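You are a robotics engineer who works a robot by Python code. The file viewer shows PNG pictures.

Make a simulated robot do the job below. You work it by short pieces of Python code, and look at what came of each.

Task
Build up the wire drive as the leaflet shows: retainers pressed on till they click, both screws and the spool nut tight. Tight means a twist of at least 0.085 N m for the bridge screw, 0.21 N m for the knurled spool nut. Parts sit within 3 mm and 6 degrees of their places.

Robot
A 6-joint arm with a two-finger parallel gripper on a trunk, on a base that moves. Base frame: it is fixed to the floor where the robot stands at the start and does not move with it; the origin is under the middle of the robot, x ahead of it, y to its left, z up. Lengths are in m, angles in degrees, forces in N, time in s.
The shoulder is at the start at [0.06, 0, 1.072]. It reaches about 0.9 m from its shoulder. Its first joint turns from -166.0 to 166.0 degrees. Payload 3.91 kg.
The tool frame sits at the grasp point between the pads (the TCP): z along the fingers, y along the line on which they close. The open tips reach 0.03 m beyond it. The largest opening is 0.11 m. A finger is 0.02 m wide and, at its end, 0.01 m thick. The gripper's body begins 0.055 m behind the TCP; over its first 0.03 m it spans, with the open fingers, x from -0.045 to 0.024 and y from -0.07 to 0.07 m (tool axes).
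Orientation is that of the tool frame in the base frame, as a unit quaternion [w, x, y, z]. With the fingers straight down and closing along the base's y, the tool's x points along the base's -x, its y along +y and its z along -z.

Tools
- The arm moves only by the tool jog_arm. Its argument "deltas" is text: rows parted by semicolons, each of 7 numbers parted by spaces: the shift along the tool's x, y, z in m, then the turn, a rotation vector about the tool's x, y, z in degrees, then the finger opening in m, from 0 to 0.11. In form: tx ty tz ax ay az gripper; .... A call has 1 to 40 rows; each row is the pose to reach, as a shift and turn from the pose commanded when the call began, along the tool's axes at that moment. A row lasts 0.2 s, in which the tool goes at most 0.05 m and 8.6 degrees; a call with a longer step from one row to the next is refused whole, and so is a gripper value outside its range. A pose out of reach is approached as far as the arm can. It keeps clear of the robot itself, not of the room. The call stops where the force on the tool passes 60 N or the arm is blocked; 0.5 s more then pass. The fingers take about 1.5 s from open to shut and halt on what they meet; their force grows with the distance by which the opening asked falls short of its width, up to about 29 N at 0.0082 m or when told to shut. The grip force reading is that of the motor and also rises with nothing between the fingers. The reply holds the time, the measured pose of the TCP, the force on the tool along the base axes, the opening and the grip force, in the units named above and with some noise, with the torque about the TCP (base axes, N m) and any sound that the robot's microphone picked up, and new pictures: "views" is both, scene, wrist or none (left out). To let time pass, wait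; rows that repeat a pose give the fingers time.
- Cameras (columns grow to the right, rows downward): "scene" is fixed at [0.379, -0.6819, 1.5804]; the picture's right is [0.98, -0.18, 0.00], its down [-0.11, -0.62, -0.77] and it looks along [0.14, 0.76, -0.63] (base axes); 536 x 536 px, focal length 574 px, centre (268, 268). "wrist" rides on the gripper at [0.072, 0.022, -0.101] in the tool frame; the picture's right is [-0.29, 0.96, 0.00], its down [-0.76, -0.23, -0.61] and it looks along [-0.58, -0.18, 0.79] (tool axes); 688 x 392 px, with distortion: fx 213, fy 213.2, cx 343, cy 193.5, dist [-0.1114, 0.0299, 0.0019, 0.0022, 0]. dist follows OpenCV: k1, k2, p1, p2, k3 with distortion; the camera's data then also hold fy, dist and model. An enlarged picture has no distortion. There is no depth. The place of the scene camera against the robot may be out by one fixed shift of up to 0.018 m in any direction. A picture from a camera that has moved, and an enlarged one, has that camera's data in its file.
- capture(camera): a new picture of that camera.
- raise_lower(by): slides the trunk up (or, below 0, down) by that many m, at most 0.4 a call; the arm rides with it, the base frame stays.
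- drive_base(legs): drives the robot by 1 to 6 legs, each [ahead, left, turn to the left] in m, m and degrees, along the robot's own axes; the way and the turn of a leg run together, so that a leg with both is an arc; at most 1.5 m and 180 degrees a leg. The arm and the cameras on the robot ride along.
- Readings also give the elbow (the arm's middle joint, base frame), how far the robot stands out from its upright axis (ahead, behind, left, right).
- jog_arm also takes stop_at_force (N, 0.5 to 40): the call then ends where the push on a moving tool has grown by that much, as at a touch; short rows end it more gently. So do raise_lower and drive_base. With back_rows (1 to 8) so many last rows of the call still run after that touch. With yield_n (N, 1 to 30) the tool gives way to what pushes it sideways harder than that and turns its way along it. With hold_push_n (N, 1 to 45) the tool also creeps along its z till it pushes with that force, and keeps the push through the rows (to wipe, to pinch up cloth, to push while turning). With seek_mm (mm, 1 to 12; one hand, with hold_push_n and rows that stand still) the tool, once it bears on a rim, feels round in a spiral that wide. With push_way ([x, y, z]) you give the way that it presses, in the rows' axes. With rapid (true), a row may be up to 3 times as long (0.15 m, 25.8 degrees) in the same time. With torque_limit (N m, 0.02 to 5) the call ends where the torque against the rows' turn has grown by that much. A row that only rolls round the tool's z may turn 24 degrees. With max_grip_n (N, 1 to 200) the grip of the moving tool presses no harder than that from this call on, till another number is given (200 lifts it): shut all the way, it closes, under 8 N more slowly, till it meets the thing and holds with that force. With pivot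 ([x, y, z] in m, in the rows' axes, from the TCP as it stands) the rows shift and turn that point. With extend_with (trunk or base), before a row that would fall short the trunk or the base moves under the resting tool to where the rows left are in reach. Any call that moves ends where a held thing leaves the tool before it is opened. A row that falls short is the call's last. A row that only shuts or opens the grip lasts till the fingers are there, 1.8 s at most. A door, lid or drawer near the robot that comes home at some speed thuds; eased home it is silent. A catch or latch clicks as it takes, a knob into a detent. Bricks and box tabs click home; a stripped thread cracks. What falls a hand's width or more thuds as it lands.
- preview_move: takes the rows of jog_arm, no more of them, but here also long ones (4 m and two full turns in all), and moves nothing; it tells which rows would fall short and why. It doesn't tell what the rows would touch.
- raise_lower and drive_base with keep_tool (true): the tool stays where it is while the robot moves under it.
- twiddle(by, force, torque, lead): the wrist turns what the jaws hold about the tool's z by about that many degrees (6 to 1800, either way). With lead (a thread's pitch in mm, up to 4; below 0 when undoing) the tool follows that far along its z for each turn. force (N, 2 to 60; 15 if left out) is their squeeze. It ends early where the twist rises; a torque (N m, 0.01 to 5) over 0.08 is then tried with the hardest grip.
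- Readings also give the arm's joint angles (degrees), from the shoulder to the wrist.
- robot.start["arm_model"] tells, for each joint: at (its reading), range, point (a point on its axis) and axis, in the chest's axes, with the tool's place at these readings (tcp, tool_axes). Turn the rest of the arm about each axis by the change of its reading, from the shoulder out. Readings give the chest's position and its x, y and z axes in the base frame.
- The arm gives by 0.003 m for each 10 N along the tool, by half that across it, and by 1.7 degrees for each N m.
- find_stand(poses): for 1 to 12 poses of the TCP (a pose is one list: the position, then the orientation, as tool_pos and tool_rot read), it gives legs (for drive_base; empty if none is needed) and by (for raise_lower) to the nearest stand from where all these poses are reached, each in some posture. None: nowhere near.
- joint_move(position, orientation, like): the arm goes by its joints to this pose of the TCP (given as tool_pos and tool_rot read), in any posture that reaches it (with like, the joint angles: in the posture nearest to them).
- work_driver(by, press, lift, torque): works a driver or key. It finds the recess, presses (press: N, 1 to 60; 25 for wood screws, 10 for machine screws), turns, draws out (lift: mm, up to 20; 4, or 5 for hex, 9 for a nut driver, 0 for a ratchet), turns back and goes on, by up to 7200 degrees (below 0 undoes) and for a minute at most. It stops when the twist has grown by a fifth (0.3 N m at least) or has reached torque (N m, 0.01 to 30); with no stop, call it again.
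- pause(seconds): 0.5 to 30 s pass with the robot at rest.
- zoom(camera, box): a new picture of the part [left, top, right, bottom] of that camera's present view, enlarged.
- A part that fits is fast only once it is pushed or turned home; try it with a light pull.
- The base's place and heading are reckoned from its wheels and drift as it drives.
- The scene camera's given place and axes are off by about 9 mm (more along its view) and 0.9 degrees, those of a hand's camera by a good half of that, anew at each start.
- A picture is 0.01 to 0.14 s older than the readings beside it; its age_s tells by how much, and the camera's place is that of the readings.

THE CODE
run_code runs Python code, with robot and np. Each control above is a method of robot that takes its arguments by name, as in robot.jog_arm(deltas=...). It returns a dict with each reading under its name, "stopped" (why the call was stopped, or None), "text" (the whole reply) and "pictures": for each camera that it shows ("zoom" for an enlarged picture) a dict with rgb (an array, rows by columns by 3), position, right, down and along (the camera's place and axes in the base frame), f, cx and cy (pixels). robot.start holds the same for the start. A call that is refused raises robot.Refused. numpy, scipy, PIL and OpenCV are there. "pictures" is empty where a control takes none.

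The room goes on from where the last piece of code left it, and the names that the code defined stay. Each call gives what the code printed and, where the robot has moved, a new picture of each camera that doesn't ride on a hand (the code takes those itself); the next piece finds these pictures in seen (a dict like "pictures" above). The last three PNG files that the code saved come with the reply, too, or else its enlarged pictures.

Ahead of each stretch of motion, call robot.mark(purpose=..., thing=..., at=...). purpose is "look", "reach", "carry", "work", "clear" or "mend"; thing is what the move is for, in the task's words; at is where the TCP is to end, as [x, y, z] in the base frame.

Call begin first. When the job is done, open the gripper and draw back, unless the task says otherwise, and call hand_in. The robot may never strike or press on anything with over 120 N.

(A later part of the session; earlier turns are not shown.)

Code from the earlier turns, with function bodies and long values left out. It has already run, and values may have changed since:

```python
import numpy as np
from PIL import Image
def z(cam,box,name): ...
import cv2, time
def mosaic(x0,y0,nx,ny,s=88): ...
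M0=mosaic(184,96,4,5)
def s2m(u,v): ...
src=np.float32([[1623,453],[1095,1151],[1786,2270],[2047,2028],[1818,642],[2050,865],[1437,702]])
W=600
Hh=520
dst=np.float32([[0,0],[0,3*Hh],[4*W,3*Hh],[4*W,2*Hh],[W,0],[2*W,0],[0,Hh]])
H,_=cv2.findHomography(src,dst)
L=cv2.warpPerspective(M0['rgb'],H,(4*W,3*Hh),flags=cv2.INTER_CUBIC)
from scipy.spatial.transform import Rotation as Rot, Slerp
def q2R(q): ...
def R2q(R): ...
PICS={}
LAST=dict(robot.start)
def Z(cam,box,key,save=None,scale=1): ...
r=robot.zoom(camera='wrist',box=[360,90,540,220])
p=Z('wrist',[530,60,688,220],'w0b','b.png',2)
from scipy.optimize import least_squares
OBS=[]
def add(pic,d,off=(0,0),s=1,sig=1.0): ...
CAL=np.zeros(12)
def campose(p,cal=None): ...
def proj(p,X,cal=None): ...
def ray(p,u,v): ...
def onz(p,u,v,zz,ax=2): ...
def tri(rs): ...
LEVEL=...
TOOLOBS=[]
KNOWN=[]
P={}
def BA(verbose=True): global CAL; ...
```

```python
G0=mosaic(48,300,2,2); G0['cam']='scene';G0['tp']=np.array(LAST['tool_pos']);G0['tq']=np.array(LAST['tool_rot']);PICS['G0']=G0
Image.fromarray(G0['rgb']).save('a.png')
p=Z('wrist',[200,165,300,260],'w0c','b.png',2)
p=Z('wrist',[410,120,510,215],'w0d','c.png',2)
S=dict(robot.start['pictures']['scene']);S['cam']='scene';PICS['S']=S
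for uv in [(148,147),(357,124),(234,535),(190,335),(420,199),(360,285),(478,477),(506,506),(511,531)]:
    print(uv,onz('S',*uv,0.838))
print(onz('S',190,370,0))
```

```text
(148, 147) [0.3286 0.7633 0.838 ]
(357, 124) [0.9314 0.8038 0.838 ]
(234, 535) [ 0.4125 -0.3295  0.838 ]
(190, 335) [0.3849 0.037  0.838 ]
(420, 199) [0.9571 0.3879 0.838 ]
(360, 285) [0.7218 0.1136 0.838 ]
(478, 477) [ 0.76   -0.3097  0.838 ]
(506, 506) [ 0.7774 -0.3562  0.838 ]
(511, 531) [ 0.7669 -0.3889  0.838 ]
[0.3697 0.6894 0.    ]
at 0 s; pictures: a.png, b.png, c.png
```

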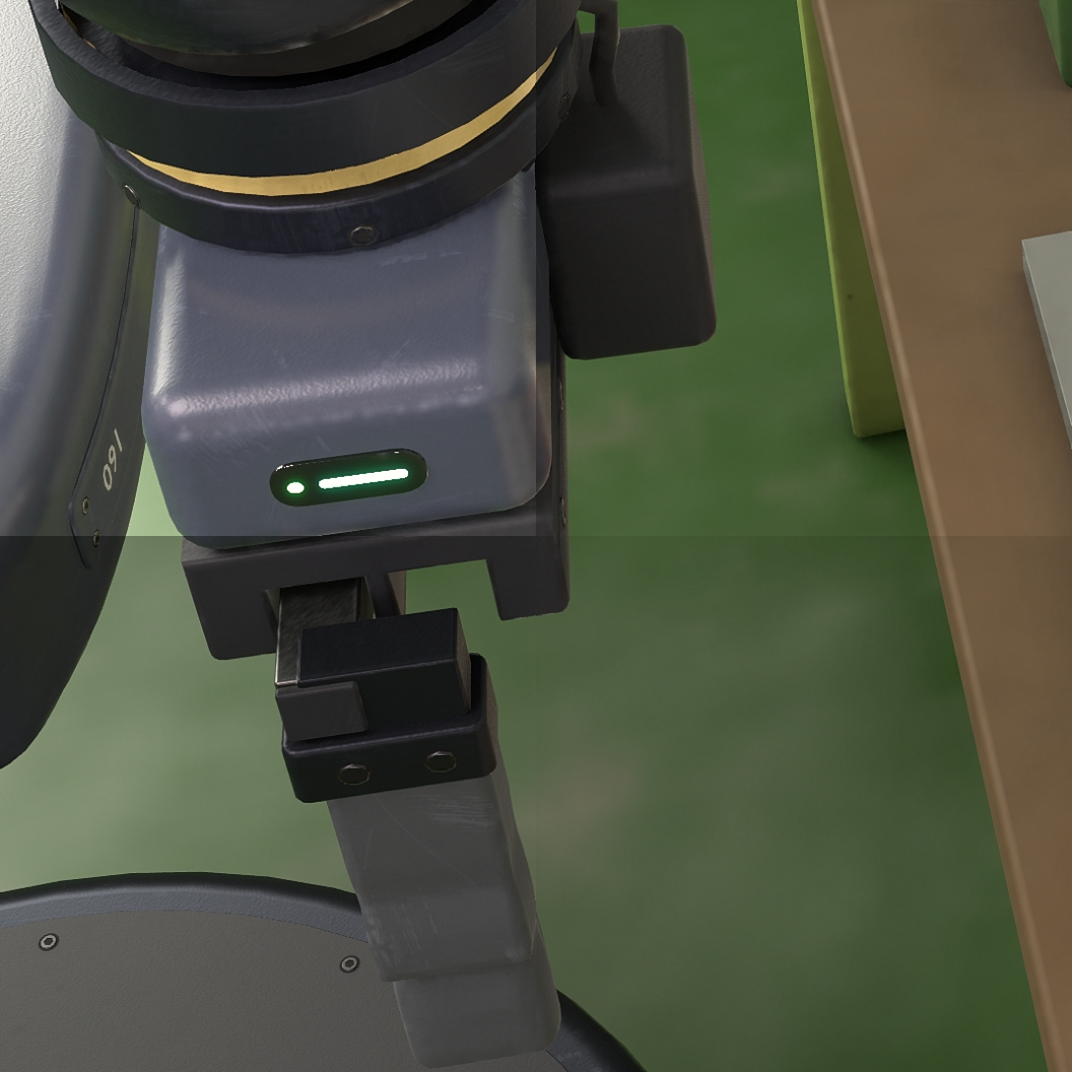

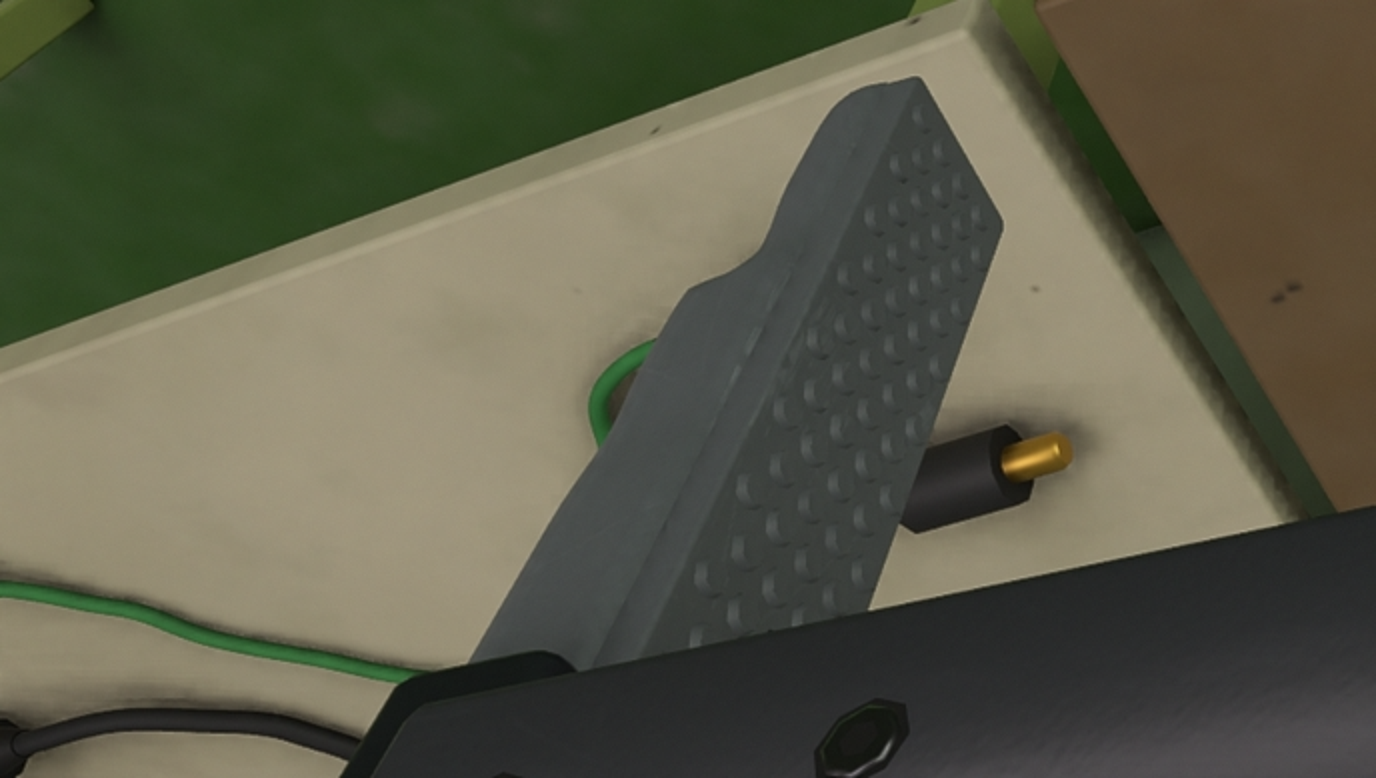

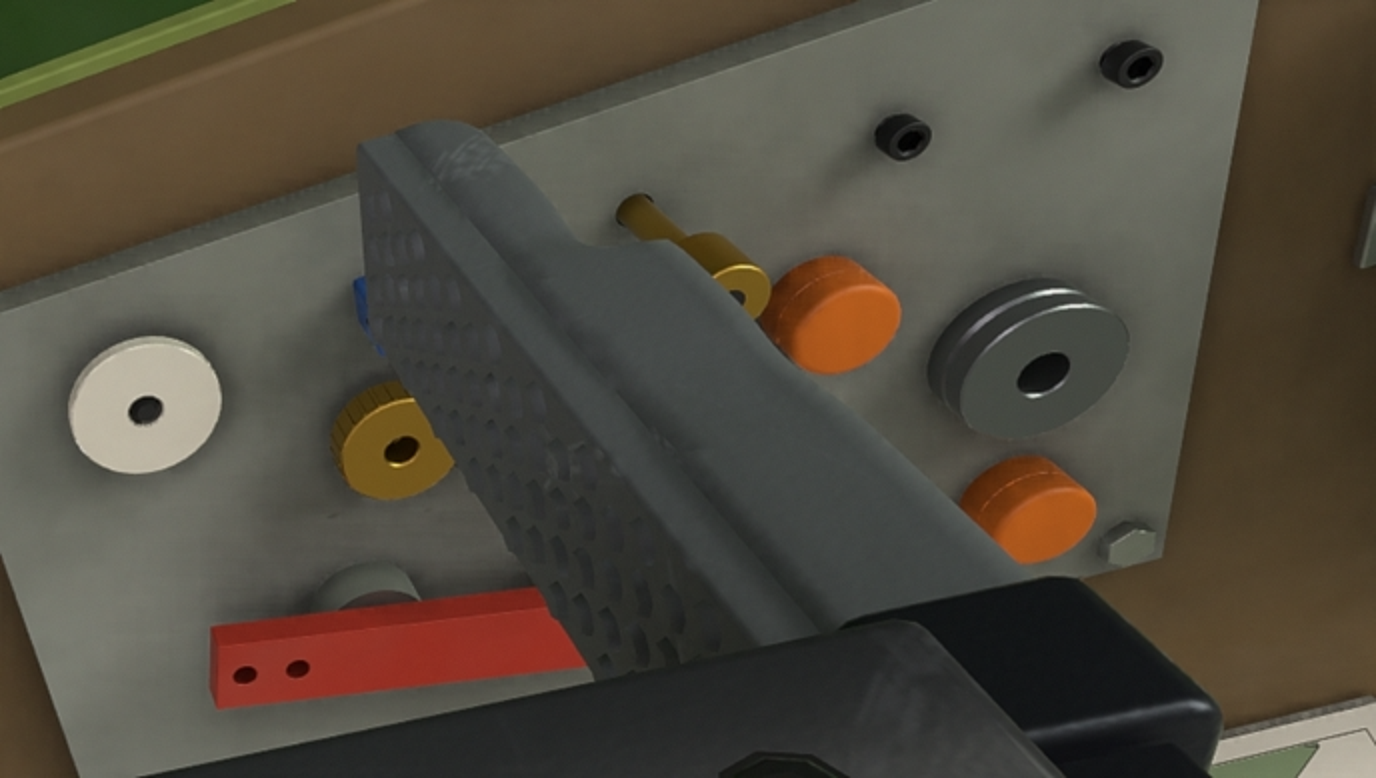

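```python
def tray_(p,u,v):
    if isinstance(p,str): p=PICS[p]
    C,d=ray(p,u,v);R=q2R(p['tq']); return R.T@(C-p['tp']),R.T@d
def ontool(p,u,v,val,ax):
    C,d=tray_(p,u,v); return C+d*(val-C[ax])/d[ax]
for uv in [(921,76),(1004,226),(645,660),(868,608)]: print('L pad',ontool('w0c',uv[0]/2,uv[1]/2,-0.055,1))
for uv in [(357,146),(368,315),(760,645),(596,680)]: print('R pad',ontool('w0d',uv[0]/2,uv[1]/2,0.055,1))
for uv in [(835,103),(762,250),(690,289),(600,452),(468,662)]: print('L side',ontool('w0c',uv[0]/2,uv[1]/2,0.01,0))
for uv in [(485,130),(575,242),(672,241),(790,362),(1020,577)]: print('R side',ontool('w0d',uv[0]/2,uv[1]/2,0.01,0))
def depth(p,X):
    if isinstance(p,str): p=PICS[p]
    C,Rc=campose(p); return ((X-C)@Rc)[2]
for n,w in dict(roll1=146,roll2=160,ret1=95,ret2=100,s1=36,s2=37,tube=73,nut=137,wash=181,spool=261,shN=30,holeN=22,bh3=30,bh4=31).items():
    print(n,round(w*depth('M0',P[n])/M0['f']*1000,1))
print('bore',49*depth('M0',P['roll1'])/3.4995,'shaft',39*depth('M0',P['shN'])/3.4995,'tube',32*depth('M0',P['tube'])/3.4995)
T=lambda u,v,zz: onz('M0',u+150.5,v+1330.5,zz)
B=lambda u,v,zz: onz('M0',u+.5,v+330.5,zz)
print('blue bottom',T(310,759,.8468),T(363,749,.8468))
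for zz in (.862,.865,.868): print('blue top',zz,T(288,641,zz),T(345,631,zz),T(305,712,zz),T(364,702,zz))
print('pocket',B(345,590,.898),B(374,587,.898),B(355,622,.898),B(385,619,.898))
print('inlet block bottom',B(270,450,.898)); 
for zz in (.92,.925,.93): print(B(255,360,zz),B(325,351,zz),B(266,391,zz),B(338,382,zz))
print('spindle collar',B(334,210,.895))
print(proj('G0',G0['tp']+q2R(G0['tq'])@np.array([0.01,-0.065,0.03])),proj('G0',G0['tp']+q2R(G0['tq'])@np.array([-0.01,-0.065,0.03])))
```

```text
L pad [ 0.0019 -0.055   0.0406]
L pad [-0.0176 -0.055   0.0399]
L pad [ 0.0013 -0.055  -0.0325]
L pad [-0.0178 -0.055  -0.0127]
R pad [0.0093 0.055  0.0255]
R pad [-0.0069  0.055   0.026 ]
R pad [ 0.0108  0.055  -0.0412]
R pad [-0.0078  0.055  -0.0226]
L side [ 0.01   -0.0545  0.0233]
L side [ 0.01   -0.0537  0.0012]
L side [ 0.01   -0.0589 -0.0019]
L side [ 0.01   -0.0585 -0.0202]
L side [ 0.01   -0.0593 -0.0382]
R side [0.01   0.0635 0.0209]
R side [0.01   0.0626 0.0011]
R side [ 0.01    0.0676 -0.0019]
R side [ 0.01    0.0673 -0.0182]
R side [ 0.01    0.0675 -0.0395]
roll1 40.5
roll2 40.5
ret1 26.7
ret2 26.4
s1 10.0
s2 9.9
tube 18.0
nut 32.9
wash 40.8
spool 101.0
shN 9.1
holeN 6.6
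bh3 7.0
bh4 7.1
bore 13.579138964916162 shaft 11.868333548566007 tube 7.905244331820469
blue bottom [ 0.4684 -0.2004  0.8468] [ 0.4815 -0.1999  0.8468]
blue top 0.862 [ 0.4672 -0.177   0.862 ] [ 0.4813 -0.1766  0.862 ] [ 0.4678 -0.1976  0.862 ] [ 0.4821 -0.1973  0.862 ]
blue top 0.865 [ 0.4668 -0.1791  0.865 ] [ 0.4809 -0.1787  0.865 ] [ 0.4674 -0.1996  0.865 ] [ 0.4817 -0.1994  0.865 ]
blue top 0.868 [ 0.4665 -0.1813  0.868 ] [ 0.4805 -0.1809  0.868 ] [ 0.4671 -0.2017  0.868 ] [ 0.4813 -0.2014  0.868 ]
pocket [0.5004 0.1966 0.898 ] [0.5098 0.1966 0.898 ] [0.5011 0.1796 0.898 ] [0.5106 0.1795 0.898 ]
inlet block bottom [0.487  0.2779 0.898 ]
[0.4856 0.2996 0.92  ] [0.5096 0.301  0.92  ] [0.4869 0.2806 0.92  ] [0.5112 0.2817 0.92  ]
[0.4849 0.2921 0.925 ] [0.5086 0.2934 0.925 ] [0.4861 0.2732 0.925 ] [0.5102 0.2743 0.925 ]
[0.4841 0.2845 0.93  ] [0.5077 0.2859 0.93  ] [0.4853 0.2657 0.93  ] [0.5093 0.2669 0.93  ]
spindle collar [0.531  0.4322 0.895 ]
[ 341.1633 1045.2662] [ 482.235  1022.9421]
at 0 s; pictures: none, as the robot has not moved
```

```python
CAL=np.r_[CAL[:12],0,0,0,0,0]  # +base offset of start epoch (dx,dy,dth), pad half width, tip z
for k in ['w0a','w0b','w0c','w0d','G0']: PICS[k]['ep0']=True
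def campose(p,cal=None):
    cal=CAL if cal is None else cal
    if 'Rc' not in p:
        Rc=np.array([p['right'],p['down'],p['along']]).T
        u,_,vt=np.linalg.svd(Rc);p['Rc']=u@vt
    Rc=p['Rc']
    c=cal[:6] if p['cam']=='scene' else cal[6:12]
    C,R=np.array(p['position'])+Rc@c[:3], Rc@cv2.Rodrigues(np.array(c[3:]))[0]
    if p.get('ep0') and p['cam']=='wrist':
        Rz=cv2.Rodrigues(np.array([0,0,cal[14]]))[0]; C=Rz@C+[cal[12],cal[13],0];R=Rz@R
    return C,R
def toolpose(p,cal=None):
    cal=CAL if cal is None else cal
    C,R=p['tp'],q2R(p['tq'])
    if p.get('ep0'):
        Rz=cv2.Rodrigues(np.array([0,0,cal[14]]))[0]; C=Rz@C+[cal[12],cal[13],0];R=Rz@R
    return C,R
def tray_(p,u,v):
    if isinstance(p,str): p=PICS[p]
    C,d=ray(p,u,v);t,R=toolpose(p); return R.T@(C-t),R.T@d
TOOLOBS=[('w0c',(1,-0.0551),921.5/2,76.5/2,3),('w0c',(-1,-0.0551),1004.5/2,226.5/2,3),('w0d',(1,0.0551),357.5/2,146.5/2,3),('w0d',(-1,0.0551),368.5/2,315.5/2,4)]
def BA(verbose=True):
    global CAL
    names=sorted({o[1] for o in OBS}); ix={n:i for i,n in enumerate(names)}
    X0=[];NC=len(CAL)
    for n in names:
        rs=[ray(o[0],o[2],o[3]) for o in OBS if o[1]==n]
        if len({tuple(np.round(r[0],2)) for r in rs})>1: X0.append(tri(rs))
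        else: C,d=rs[0];X0.append(C+d*(0.92-C[2])/d[2])
    X0=np.array(X0)
    pics=sorted({o[0] for o in OBS})
    grp={k:([ix[o[1]] for o in OBS if o[0]==k],np.array([o[2:5] for o in OBS if o[0]==k])) for k in pics}
    def res(x):
        cal=x[:NC];X=x[NC:].reshape(-1,3)
        r=[cal[:3]/0.014,cal[3:6]/0.015,cal[6:9]/0.004,cal[9:12]/0.007,cal[12:14]/0.005,[cal[14]/0.01,cal[15]/0.001,cal[16]/0.0007]]
        for k in pics:
            i,uv=grp[k]; r.append(((proj(k,X[i],cal)-uv[:,:2])/uv[:,2:]).ravel())
        for g in LEVEL:
            zz=np.array([X[ix[n],2] for n in g if n in ix])
            if len(zz): r.append((zz-zz.mean())/0.0001)
        for k,(sx,y),u,v,s in TOOLOBS:
            p=PICS[k];t,R=toolpose(p,cal); r.append((proj(p,t+R@np.array([sx*(0.009+cal[15]),y,0.03+cal[16]]),cal)-[u,v])/s)
        r.append(np.array([(X[ix[n],a]-v)/s for n,a,v,s in KNOWN]))
        r.append(((X-X0)/1.0).ravel())
        return np.concatenate(r)
    s=least_squares(res,np.r_[CAL,X0.ravel()],loss='soft_l1',f_scale=2,x_scale=0.001,max_nfev=60)
    CAL=s.x[:NC]; X=s.x[NC:].reshape(-1,3)
    cov=np.linalg.pinv(s.jac.T@s.jac); sd=np.sqrt(np.diag(cov))
    for n in names: P[n]=X[ix[n]]
    print('cal',CAL,'\nsd',sd[:NC],'cost',s.cost)
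    if verbose:
        for n in names:
            e=[(o[0],np.round(np.linalg.norm(proj(o[0],P[n])-o[2:4]),1)) for o in OBS if o[1]==n]
            print(n,P[n],(sd[NC+3*ix[n]:NC+3+3*ix[n]]*1000).round(1),' '.join(f'{a}:{b}' for a,b in e))
BA(False)
for uv in [(921,76),(1004,226),(645,660),(868,608)]: print('L pad',ontool('w0c',uv[0]/2,uv[1]/2,-0.055,1))
for uv in [(357,146),(368,315),(760,645),(596,680)]: print('R pad',ontool('w0d',uv[0]/2,uv[1]/2,0.055,1))
for uv in [(835,103),(762,250),(690,289),(600,452),(468,662)]: print('L side',ontool('w0c',uv[0]/2,uv[1]/2,0.009,0))
for uv in [(485,130),(575,242),(672,241),(790,362),(1020,577)]: print('R side',ontool('w0d',uv[0]/2,uv[1]/2,0.009,0))
for zz in (0.8,0.85,0.9): print('shelf',onz('S',70,385,zz),onz('S',50,424,zz))
print(robot.find_stand(poses=[[0.798,0.443,0.885,0,0,1,0],[0.798,0.443,0.95,0,0,1,0],[0.485,-0.26,0.88,0,0,1,0],[0.585,-0.175,0.9,0,0,1,0],[0.53,0.43,1.05,0,0,1,0]])['text'])
```

```text
cal [ 0.0028  0.0057  0.0009  0.0005  0.0082  0.0001 -0.0035  0.0002 -0.008   0.0014 -0.0037  0.0007 -0.0003  0.0004  0.0026  0.0001  0.0001] 
sd [0.0089 0.0055 0.0131 0.0053 0.0077 0.0071 0.0009 0.001  0.001  0.0052 0.005  0.004  0.0048 0.0049 0.008  0.0004 0.0007] cost 8.857619375455307
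L pad [ 0.0093 -0.055   0.0304]
L pad [-0.0095 -0.055   0.0296]
L pad [ 0.0087 -0.055  -0.0403]
L pad [-0.0097 -0.055  -0.0213]
R pad [0.0091 0.055  0.0299]
R pad [-0.0085  0.055   0.0308]
R pad [ 0.0106  0.055  -0.0419]
R pad [-0.0096  0.055  -0.0217]
L side [ 0.009  -0.0647  0.0303]
L side [ 0.009  -0.0638  0.006 ]
L side [ 0.009  -0.0696  0.0026]
L side [ 0.009  -0.0691 -0.0175]
L side [ 0.009  -0.07   -0.0373]
R side [0.009  0.0647 0.0266]
R side [0.009  0.0637 0.005 ]
R side [0.009  0.0692 0.0017]
R side [ 0.009   0.0688 -0.0161]
R side [ 0.009   0.069  -0.0393]
shelf [ 0.1695 -0.0025  0.8   ] [ 0.1443 -0.0781  0.8   ]
shelf [ 0.1831 -0.0465  0.85  ] [ 0.1596 -0.1172  0.85  ]
shelf [ 0.1968 -0.0906  0.9   ] [ 0.1749 -0.1564  0.9   ]
legs: [[0.3, 0.15, 0.0]]
by: -0.1
at 0 s; pictures: scene
```

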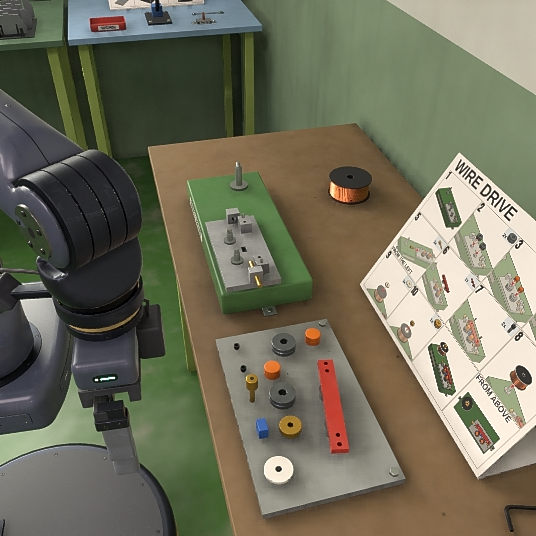

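```python
def Ryaw(yaw,tilt=0):
    # yaw: turn about world z from the start orientation; tilt: tool z leans toward tool -x (tilt>0) 
    return Rot.from_euler('z',yaw,degrees=True).as_matrix()@np.diag([-1.,1,-1])@Rot.from_euler('y',-tilt,degrees=True).as_matrix()
CMD=dict(p=np.array(LAST['tool_pos']),R=q2R(LAST['tool_rot']),g=0.11)
def rowstr(p,R,g,p0=None,R0=None):
    p0=CMD['p'] if p0 is None else p0;R0=CMD['R'] if R0 is None else R0
    t=R0.T@(np.array(p)-p0); a=Rot.from_matrix(R0.T@R).as_rotvec(degrees=True)
    return ' '.join(f'{v:.5f}' for v in t)+' '+' '.join(f'{v:.3f}' for v in a)+f' {g:.4f}'
print(Ryaw(0,30)[:,2])
for d in (0.6,0.64,0.67,0.69):
    print(d,robot.preview_move(deltas=rowstr([0.06+d,0,0.885],Ryaw(0),0.11))['text'])
```

```text
[ 0.5    0.    -0.866]
0.6 every row is in reach
0.64 every row is in reach
0.67 every row is in reach
0.69 every row is in reach
at 0 s; pictures: scene
```

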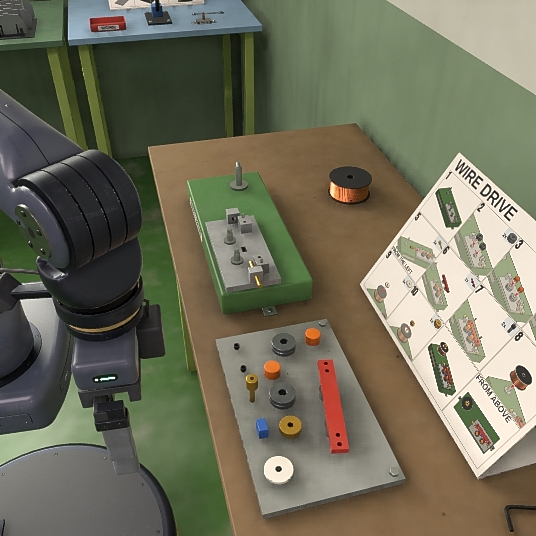

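```python
robot.mark(purpose='reach',thing='drive roll',at=[0.428,-0.082,1.143])
r=robot.drive_base(legs=[[0.12,0.24,0]]);LAST=r
print(r['text']); print({k:v for k,v in r['pictures']['scene'].items() if k!='rgb'})
def W(save='w.png'):
    r=robot.capture(camera='wrist');p=r['pictures']['wrist']
    Image.fromarray(p['rgb']).resize((1376,784),Image.LANCZOS).save(save); return p
W()
```

```text
clock: 2.1
tool_pos: [0.4266, -0.0834, 1.1419]
tool_rot: [0.0, 0.0, 1.0, 0.001]
contact_force: [0.5, 0.1, -0.3]
wrist_torque: [-0.02, -0.01, 0.01]
grip_width: 0.1102
grasp_force: 0.0
joint angles: [52.3, 17.2, 0.0, 81.5, 0.0, 81.3, -52.3]
elbow: [0.2271, 0.1774, 1.4298]
trunk travel left (down, up): [-0.512, 0.078]
robot x, y, heading: [0.1205, 0.2409, -0.1]
stands out: [0.363, 0.296, 0.296, 0.392]
chest position: [0.1183, 0.239, 1.0714]
chest axes: [[1.0, -0.0008, -0.0002], [0.0008, 1.0, 0.0001], [0.0002, -0.0001, 1.0]]
{'position': array([ 0.379 , -0.6819,  1.5804]), 'right': array([ 0.9842, -0.1772,  0.    ]), 'down': array([-0.1121, -0.6229, -0.7742]), 'along': array([ 0.1372,  0.762 , -0.6329]), 'f': 574.5, 'cx': 268.0, 'cy': 268.0, 'age_s': 0.051}
at 2 s; pictures: scene, w.png
```

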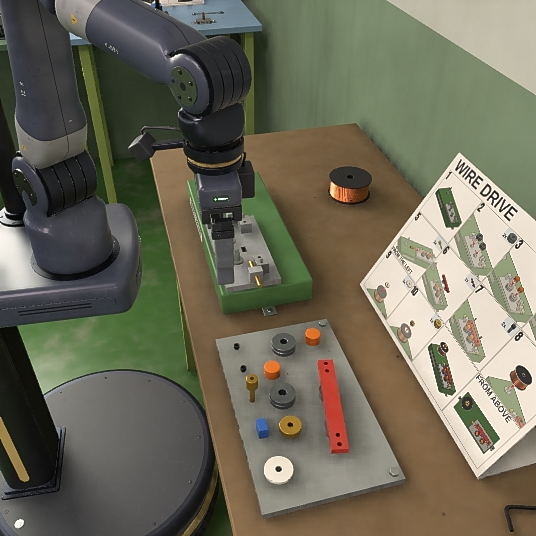

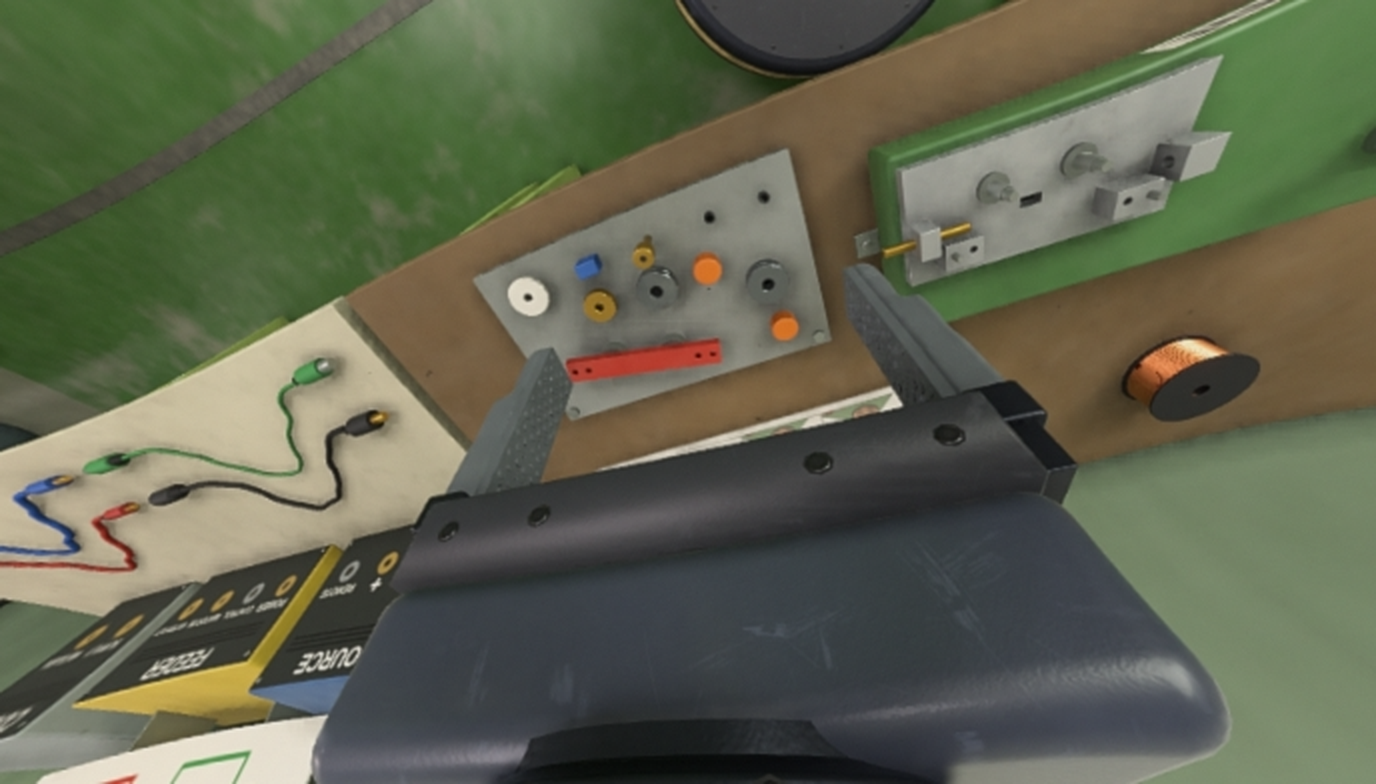

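```python
for i in range(3):
    r=robot.capture(camera='wrist');print(r.keys(),r['pictures']['wrist']['position'],r['pictures']['wrist']['right'],r['pictures']['wrist']['along'])
p=Z('wrist',[230,70,425,215],'w1a','a.png',2)
p=Z('wrist',[425,25,620,150],'w1b','b.png',2)
p=Z('wrist',[555,160,640,215],'w1c','c.png',2)
R=q2R(LAST['tool_rot']);print(R.T@(p['position']-LAST['tool_pos']))
R=q2R(robot.start['tool_rot']);print(R.T@(PICS['w0a']['position']-robot.start['tool_pos']))
```

```text
dict_keys(['stopped', 'text', 'taken', 'pictures']) [ 0.3539 -0.0608  1.244 ] [0.2917 0.9565 0.    ] [ 0.5801 -0.1769 -0.7951]
dict_keys(['stopped', 'text', 'taken', 'pictures']) [ 0.3539 -0.0608  1.244 ] [0.2917 0.9565 0.    ] [ 0.5801 -0.1769 -0.7951]
dict_keys(['stopped', 'text', 'taken', 'pictures']) [ 0.3539 -0.0608  1.244 ] [0.2917 0.9565 0.    ] [ 0.5801 -0.1769 -0.7951]
[ 0.0727  0.0228 -0.1021]
[ 0.071   0.0222 -0.1018]
at 2 s; pictures: a.png, b.png, c.png
```

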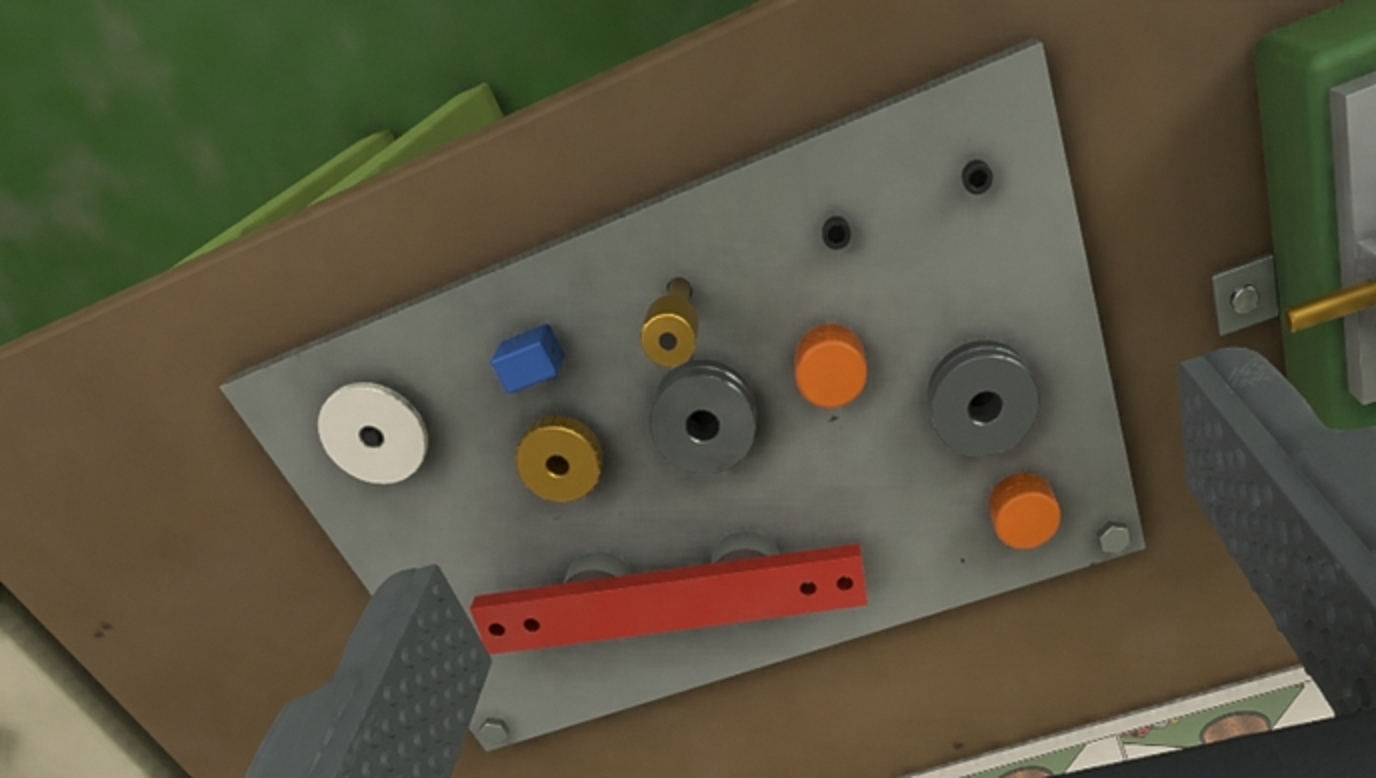

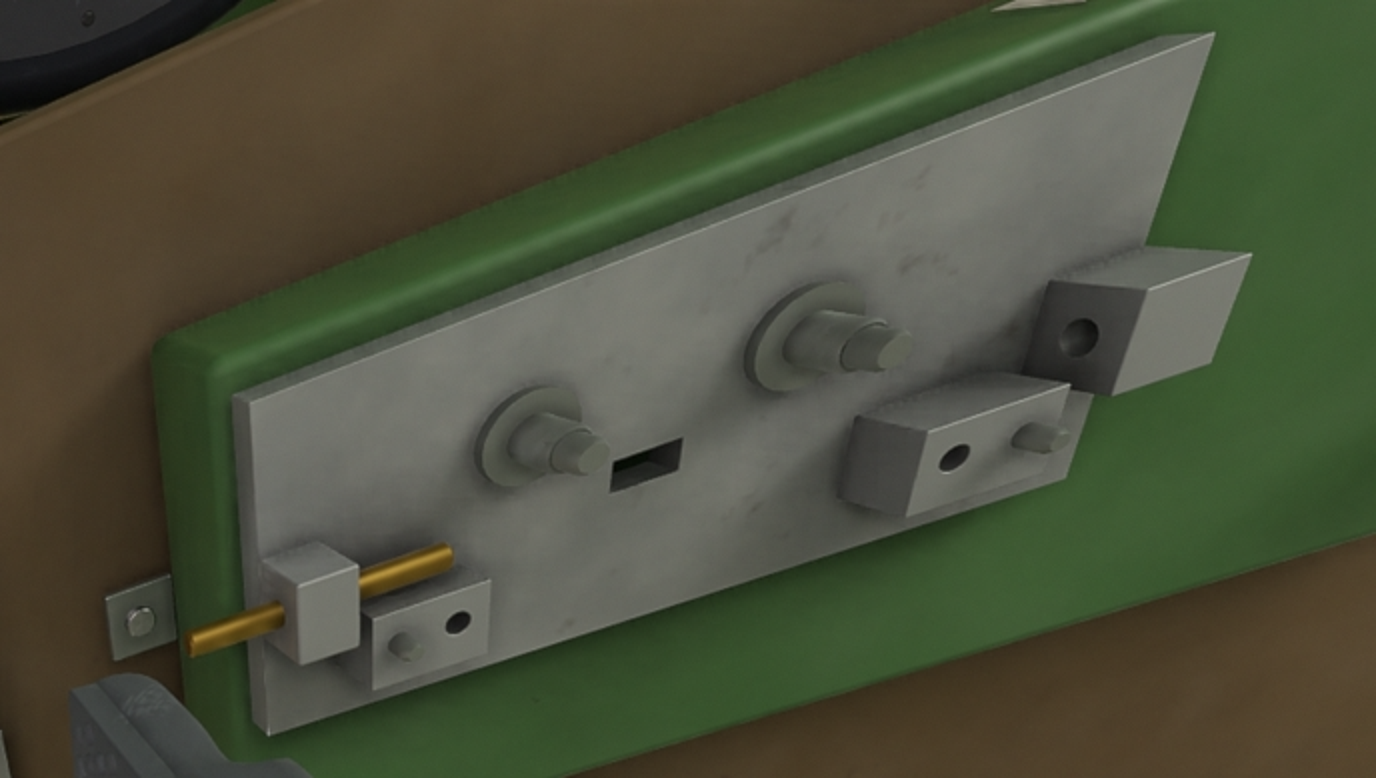

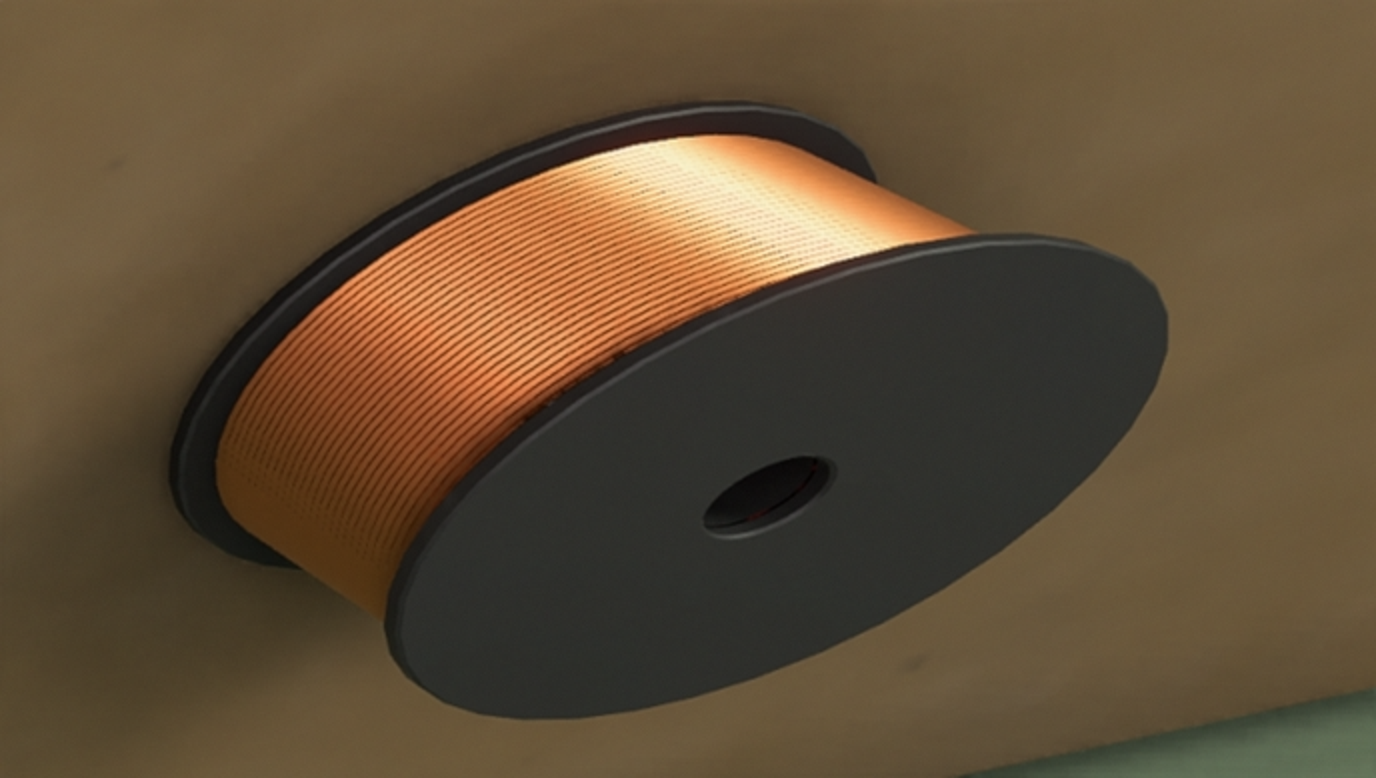

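```python
add('w1a',dict(tFL=(1043,42),tFR=(1145,549),tNL=(220,386),tNR=(487,751),s1=(977,178),s2=(836,234),roll1=(984,406),roll2=(702,425),ret1=(1026,518),ret2=(831,374),nut=(557,465),wash=(371,436),bh4=(497,629),bh3=(531,624),bh2=(808,588),bh1=(844,583),boltF=(1114,539),boltN=(494,731),tube=(668,341),tab=(1246,299)),s=2,sig=.5)
add('w1b',dict(pNL=(249,401),pNR=(269,736),pFL=(1214,33),pFR=(1065,478),holeN=(458,622),holeF=(954,457),shN=(594,457),shF=(895,351),tab=(141,622),inl=(1078,337),pinN=(414,652),pinF=(1061,438),kNL=(613,460),kNR=(610,492),kFL=(683,437),kFR=(679,470),iNL=(1146,289),iNR=(1112,396),iFL=(1251,253),iFR=(1212,362),aNL=(927,431),aNR=(907,516),aFL=(1070,383),bNL=(371,618),bNR=(373,690),bFL=(490,579),bFR=(488,653),oNL=(297,586),oNR=(300,665),oFL=(359,566),oFR=(360,645)),s=2,sig=.5)
add('w1c',dict(spool=(769,498)),s=2,sig=1)
add('M0',dict(kFL=(345,590),kFR=(374,587),kNL=(355,622),kNR=(385,619),iFL=(255,360),iFR=(325,351),iNL=(266,391),iNR=(338,382),aFL=(327,403),aNL=(345,454),aNR=(414,446),bFL=(422,639),bFR=(494,631),bNR=(518,691),oFL=(390,715),oFR=(469,704),oNL=(402,748),oNR=(482,737)),(0,330),1,1.2)
LEVEL=[['tFL','tFR','tNL','tNR'],['pNL','pNR','pFL','pFR','kFL','kFR','kNL','kNR'],['s1','s2'],['roll1','roll2'],['ret1','ret2'],['bh1','bh2','bh3','bh4'],['holeN','holeF','aFL','aNL','aNR','bFL','bFR','bNL','bNR'],['shN','shF'],['pinN','pinF'],['iFL','iFR','iNL','iNR'],['oFL','oFR','oNL','oNR']]
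def orth(M):
    u,_,vt=np.linalg.svd(M);return u@vt
def rawR(p): return orth(np.array([p['right'],p['down'],p['along']]).T)
RCT=orth(np.diag([-1.,1,-1])@(rawR(PICS['w0a'])+rawR(PICS['w1a']))); TCT=np.array([0.0718,0.0222,-0.1014])
rod=lambda v: cv2.Rodrigues(np.array(v,float))[0]
STOP={}
CAL=np.r_[CAL[:12],0,0,0]
def stopkey(p): return tuple(np.round(p['position'],5))
def campose(p,cal=None,st=None):
    cal=CAL if cal is None else cal; st=STOP if st is None else st
    if 'Rc' not in p: p['Rc']=rawR(p)
    if 'sk' not in p: p['sk']=stopkey(p)
    Rc=p['Rc']
    c=cal[:6] if p['cam']=='scene' else cal[6:12]+st.get(p['sk'],0)
    return np.array(p['position'])+Rc@c[:3], Rc@rod(c[3:])
def camintool(cal=None):
    cal=CAL if cal is None else cal
    return TCT+RCT@cal[6:9],RCT@rod(cal[9:12])
def toolpose(p):
    if isinstance(p,str): p=PICS[p]
    C,R=campose(p);t,Rt=camintool();Rw=R@Rt.T; return C-Rw@t,Rw
def projtool(p,X,cal=None):
    if isinstance(p,str): p=PICS[p]
    C,Rc=camintool(cal); x=(np.array(X)-C)@Rc
    return np.stack([p['cx']+p['f']*x[...,0]/x[...,2],p['cy']+p['f']*x[...,1]/x[...,2]],-1)
EXTRA=[]
def BA(verbose=True):
    global CAL
    names=sorted({o[1] for o in OBS}); ix={n:i for i,n in enumerate(names)}
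    X0=[];NC=len(CAL)
    for n in names:
        rs=[ray(o[0],o[2],o[3]) for o in OBS if o[1]==n]
        if len({tuple(np.round(r[0],2)) for r in rs})>1: X0.append(tri(rs))
        else: C,d=rs[0];X0.append(C+d*(0.95-C[2])/d[2])
    X0=np.array(X0)
    pics=sorted({o[0] for o in OBS})
    sks=sorted({stopkey(PICS[k]) for k in pics if PICS[k]['cam']=='wrist'}); NS=6*len(sks)
    ssig=np.array([[.003]*3+[.005]*3 if k==stopkey(PICS['w0a']) else [.0006]*3+[.0018]*3 for k in sks]).ravel()
    grp={k:([ix[o[1]] for o in OBS if o[0]==k],np.array([o[2:5] for o in OBS if o[0]==k])) for k in pics}
    lv=[[ix[n] for n in g if n in ix] for g in LEVEL]
    def res(x):
        cal=x[:NC];st=dict(zip(sks,x[NC:NC+NS].reshape(-1,6)));X=x[NC+NS:].reshape(-1,3)
        r=[cal[:3]/0.014,cal[3:6]/0.015,cal[6:9]/0.004,cal[9:12]/0.007,cal[12:15]/[0.001,0.0007,0.0005],x[NC:NC+NS]/ssig]
        for k in pics:
            i,uv=grp[k];p=PICS[k];C,R=campose(p,cal,st);y=(X[i]-C)@R
            r.append(((y[:,:2]/y[:,2:]*p['f']+[p['cx'],p['cy']]-uv[:,:2])/uv[:,2:]).ravel())
        for g in lv:
            if g: zz=X[g,2];r.append((zz-zz.mean())/0.0001)
        for k,(sx,y),u,v,s in TOOLOBS:
            r.append((projtool(k,[sx*(0.009+cal[12]),y+np.sign(y)*cal[14],0.03+cal[13]],cal)-[u,v])/s)
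        r.append(np.array([(X[ix[n],a]-v)/s for n,a,v,s in KNOWN]))
        for fn in EXTRA: r.append(np.atleast_1d(fn(lambda n:X[ix[n]],cal)))
        r.append(((X-X0)/1.0).ravel())
        return np.concatenate(r)
    x0=np.r_[CAL,np.concatenate([STOP.get(k,np.zeros(6)) for k in sks]),X0.ravel()]
    s=least_squares(res,x0,loss='soft_l1',f_scale=2,x_scale=0.001,max_nfev=25,ftol=1e-5)
    CAL=s.x[:NC]; X=s.x[NC+NS:].reshape(-1,3); STOP.update(dict(zip(sks,s.x[NC:NC+NS].reshape(-1,6))))
    cov=np.linalg.pinv(s.jac.T@s.jac); sd=np.sqrt(np.diag(cov))
    for n in names: P[n]=X[ix[n]]
    print('cal',CAL,'\nsd',sd[:NC],'cost',s.cost,len(s.fun))
    for k in sks: print(np.array(k),STOP[k])
    if verbose:
        for n in names:
            e=[(o[0],np.round(np.linalg.norm(proj(o[0],P[n])-o[2:4]),1)) for o in OBS if o[1]==n]
            print(n,P[n],(sd[NC+NS+3*ix[n]:NC+NS+3+3*ix[n]]*1000).round(1),' '.join(f'{a}:{b}' for a,b in e))
t=time.time();BA();print(time.time()-t)
```

```text
cal [-0.001   0.0071 -0.0003  0.0012  0.0105  0.002  -0.0037  0.0016 -0.0073  0.0027 -0.0015 -0.0007  0.     -0.0002 -0.0003] 
sd [0.0036 0.003  0.0071 0.0024 0.004  0.0036 0.0006 0.0008 0.0017 0.0031 0.0035 0.0036 0.0004 0.0007 0.0005] cost 38.749598740979096 487
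[ 0.237  -0.2997  1.2449] [-0.0017 -0.0005 -0.0011  0.0021  0.0003  0.0009]
[ 0.3539 -0.0608  1.244 ] [ 0.0004  0.0005  0.0001 -0.0008  0.0009 -0.0008]
aFL [0.4989 0.2619 0.9291] [2.6 3.9 3.9] w1b:0.2 M0:0.8
aNL [0.5008 0.2319 0.9291] [2.6 3.5 3.9] w1b:0.3 M0:1.4
aNR [0.5229 0.2341 0.9291] [2.7 3.6 3.9] w1b:0.3 M0:2.3
bFL [0.5086 0.1315 0.9291] [2.4 2.5 3.9] w1b:0.3 M0:2.1
bFR [0.5306 0.1335 0.9291] [2.6 2.5 3.9] w1b:0.3 M0:2.1
bNL [0.5104 0.1012 0.9291] [2.4 2.2 3.9] w1b:0.0
bNR [0.5325 0.1033 0.9291] [2.5 2.2 3.9] w1b:0.3 M0:1.0
bh1 [ 0.5842 -0.1061  0.8845] [2.8 1.3 4.3] M0:0.2 w1a:0.1
bh2 [ 0.5821 -0.1209  0.8844] [2.8 1.3 4.3] M0:0.7 w1a:0.2
bh3 [ 0.5662 -0.2369  0.8844] [2.7 2.1 4.3] M0:0.3 w0a:0.5 w1a:0.3
bh4 [ 0.5641 -0.2517  0.8844] [2.7 2.2 4.3] M0:0.3 w0a:0.4 w1a:0.2
boltF [0.6106 0.0053 0.8614] [3.2 1.6 4.6] M0:0.7 w0a:0.3 w1a:0.1
boltN [ 0.6325 -0.2916  0.861 ] [3.4 2.7 4.6] M0:0.6 w1a:0.3
holeF [0.5099 0.2407 0.9291] [2.6 3.6 3.9] M0:0.5 w1b:0.1
holeN [0.5187 0.1245 0.9291] [2.5 2.4 3.9] M0:0.7 w0b:0.7 w1b:0.1
iFL [0.4788 0.2886 0.931 ] [2.6 4.3 4. ] w1b:0.1 M0:0.6
iFR [0.5026 0.2909 0.931 ] [2.8 4.3 4. ] w1b:0.1 M0:1.3
iNL [0.4801 0.2687 0.931 ] [2.5 4.  4. ] w1b:0.2 M0:2.3
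iNR [0.5042 0.271  0.931 ] [2.7 4.1 4. ] w1b:0.1 M0:0.4
inl [0.4918 0.2688 0.9198] [2.7 4.2 4.2] M0:0.6 w1b:0.1
kFL [0.4936 0.1893 0.9072] [2.4 3.1 4.1] w1b:0.2 M0:0.6
kFR [0.5026 0.1901 0.9072] [2.5 3.1 4.1] w1b:0.2 M0:1.6
kNL [0.4943 0.1723 0.9072] [2.4 2.9 4.1] w1b:0.3 M0:1.2
kNR [0.5034 0.1731 0.9072] [2.4 2.9 4.1] w1b:0.2 M0:1.6
nut [ 0.5064 -0.2005  0.8729] [2.2 1.7 4.4] M0:0.1 w0a:0.1 w1a:0.0
oFL [0.4935 0.096  0.931 ] [2.2 2.1 3.9] w1b:0.4 M0:1.3
oFR [0.5166 0.0978 0.931 ] [2.4 2.1 3.9] w1b:0.2 M0:1.4
oNL [0.4943 0.0804 0.931 ] [2.2 1.9 3.9] w1b:0.2 M0:1.1
oNR [0.5177 0.0819 0.931 ] [2.4 2.  3.9] w1b:0.2 M0:1.0
outl [0.5073 0.0546 0.9209] [2.3 2.1 4.1] M0:0.4 w0b:0.2
pFL [0.4357 0.285  0.9072] [2.3 4.1 4.1] M0:0.9 w1b:0.1
pFR [0.5358 0.2926 0.9072] [3.  4.2 4.1] M0:0.7 w1b:0.1
pNL [0.4504 0.0767 0.9072] [1.9 1.9 4.1] M0:0.8 w0b:0.3 w1b:0.1
pNR [0.5514 0.0846 0.9073] [2.7 2.1 4.1] M0:1.3 w0b:0.7 w1b:0.4
pinF [0.5085 0.2564 0.9376] [2.7 3.9 3.9] M0:1.4 w1b:0.3
pinN [0.5197 0.109  0.9376] [2.5 2.3 3.9] M0:2.3 w1b:0.3
ret1 [ 0.5828 -0.0296  0.873 ] [2.9 1.4 4.4] M0:1.9 w0a:1.2 w1a:0.1
ret2 [ 0.5015 -0.0887  0.8731] [2.1 1.1 4.4] M0:1.6 w0a:0.8 w1a:0.3
roll1 [ 0.5309 -0.037   0.8728] [2.4 1.2 4.4] M0:0.9 w0a:0.4 w1a:0.4
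roll2 [ 0.5072 -0.141   0.8728] [2.2 1.3 4.4] M0:0.3 w1a:0.1
s1 [ 0.4529 -0.0243  0.8657] [1.8 1.2 4.5] M0:1.2 w0a:0.1 w1a:0.3
s2 [ 0.4567 -0.0745  0.8657] [1.8 1.  4.5] M0:0.7 w0a:0.3 w1a:0.3
shF [0.4758 0.2127 0.9353] [2.3 3.4 3.9] M0:0.4 w1b:0.1
shN [0.4805 0.1484 0.9353] [2.2 2.7 3.9] M0:1.3 w0b:0.8 w1b:0.3
spin [0.528  0.4466 0.9498] [115.8 869.6 479.9] M0:0.0
spool [0.7901 0.4347 0.8913] [5.6 6.1 4.5] M0:1.6 w0b:0.2 w1c:0.2
tFL [0.4211 0.004  0.8567] [1.6 1.4 4.5] M0:0.8 w0a:0.7 w1a:0.5
tFR [0.622  0.0184 0.8567] [3.3 1.8 4.5] M0:1.0 w0a:0.6 w1a:0.6
tNL [ 0.4444 -0.3177  0.8567] [1.9 2.7 4.5] M0:0.3 w0a:0.1 w1a:0.2
tNR [ 0.6453 -0.3028  0.8567] [3.6 2.8 4.5] M0:0.8 w1a:0.6
tab [0.5272 0.065  0.8518] [2.5 1.9 4.6] M0:0.5 w0b:0.5 w1a:0.3 w1b:0.2
tube [ 0.4611 -0.1342  0.9086] [1.8 1.1 4.1] M0:1.3 w0a:1.5 w1a:0.4
wash [ 0.4756 -0.265   0.8703] [2.  2.2 4.4] M0:0.6 w0a:0.2 w1a:0.3
1.9255695343017578
at 2 s; pictures: none, as the robot has not moved
```

```python
AM=robot.start['arm_model']
def FK(q):
    Tm=np.eye(4)
    for a,pt,ax,qq in zip(AM['at'],AM['point'],AM['axis'],q):
        ax=np.array(ax,float)
        if np.linalg.norm(ax)<.5: continue
        R=rod(ax/np.linalg.norm(ax)*np.radians(qq-a));A=np.eye(4);A[:3,:3]=R;A[:3,3]=pt-R@np.array(pt);Tm=Tm@A
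    return Tm[:3,:3]@AM['tcp']+Tm[:3,3],Tm[:3,:3]@np.array(AM['tool_axes']).T
LOG=[LAST]
def chest(): return np.mean([r['chest position'] for r in LOG],0)
def ypr(R):
    return np.round(Rot.from_matrix(R@np.diag([-1.,1,-1])).as_euler('ZYX',degrees=True),2)
STD={'text','clock','tool_pos','tool_rot','contact_force','wrist_torque','grip_width','grasp_force','joint angles','elbow','trunk travel left (down, up)','robot x, y, heading','stands out','chest position','chest axes','pictures','stopped'}
def rep(r):
    global LAST
    LAST=r;LOG.append({k:v for k,v in r.items() if k!='pictures'})
    fp,fR=FK(r['joint angles'])
    print('t',r['clock'],'stopped',r['stopped'],'\n pos',r['tool_pos'],'fk',fp+chest(),'cmd',CMD['p'],'\n ypr',ypr(q2R(r['tool_rot'])),ypr(fR),ypr(CMD['R']),'\n F',r['contact_force'],'T',r['wrist_torque'],'grip',r['grip_width'],r['grasp_force'],'q',r['joint angles'],r['trunk travel left (down, up)'])
    ex=[l for l in r['text'].split('\n') if l.split(':')[0] not in STD]
    if ex: print(' >>',' | '.join(ex))
    return r
def plan(wps,v=0.2,w=36,sm=0.45,gv=0.065):
    # wps: (pos,R,g[,speed]); smooth blended path sampled each 0.2 s
    ps=[CMD['p']];Rs=[CMD['R']];gs=[CMD['g']];ts=[0]
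    for wp in wps:
        p=np.array(wp[0],float);R=Rs[-1] if wp[1] is None else wp[1];g=gs[-1] if wp[2] is None else wp[2]
        vv=wp[3] if len(wp)>3 else v
        dt=max(np.linalg.norm(p-ps[-1])/vv,np.degrees(Rot.from_matrix(Rs[-1].T@R).magnitude())/w,abs(g-gs[-1])/gv,1e-3)
        ps.append(p);Rs.append(R);gs.append(g);ts.append(ts[-1]+dt)
    ps=np.array(ps);sl=Slerp(ts,Rot.from_matrix(np.array(Rs)))
    Tt=ts[-1]+sm;n=max(1,int(np.ceil(Tt/0.2-1e-6)));out=[]
    for i in range(1,n+1):
        tt=np.clip(i*Tt/n-np.linspace(0,sm,21),0,ts[-1])
        out.append((np.array([np.interp(tt,ts,ps[:,k]).mean() for k in range(3)]),sl(tt).mean().as_matrix(),float(np.interp(tt[0],ts,gs))))
    return out
def run(rows,views='none',**kw):
    s='; '.join(rowstr(*x) for x in rows)
    r=robot.jog_arm(deltas=s,views=views,**kw)
    CMD.update(p=np.array(rows[-1][0]),R=rows[-1][1],g=rows[-1][2])
    return rep(r)
def prev(rows): print(len(rows),'rows:',robot.preview_move(deltas='; '.join(rowstr(*x) for x in rows))['text'])
def go(wps,v=0.2,w=36,sm=0.45,**kw): return run(plan(wps,v,w,sm),**kw)
def mark(pu,th,at): robot.mark(purpose=pu,thing=th,at=[round(float(x),4) for x in at])
CMD=dict(p=np.array([0.4263,-0.083,1.1428]),R=Ryaw(0),g=0.11)
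YB=4.2
tgt=P['roll1']+[0,0,0.03+0.035]
rows=plan([(tgt+[0,0,0.04],Ryaw(YB),0.052),(tgt,None,None,0.12)]);prev(rows)
mark('reach','drive roll',tgt);run(rows);W()
```

```text
9 rows: every row is in reach
t 4.9 stopped None 
 pos [0.5303, -0.0385, 0.9388] fk [ 0.5303 -0.0383  0.9384] cmd [ 0.5309 -0.037   0.9378] 
 ypr [4.01 0.   0.  ] [ 4.16  0.05 -0.07] [4.2 0.  0. ] 
 F [0.0, -0.1, -0.1] T [-0.02, -0.02, 0.01] grip 0.0522 0.0 q [38.2, 38.5, 0.0, 89.8, -0.1, 51.7, -42.3] [-0.512, 0.078]
 >> joints allow a turn about the tool's z of: [210.0, -130.0]
at 5 s; pictures: scene, w.png
```

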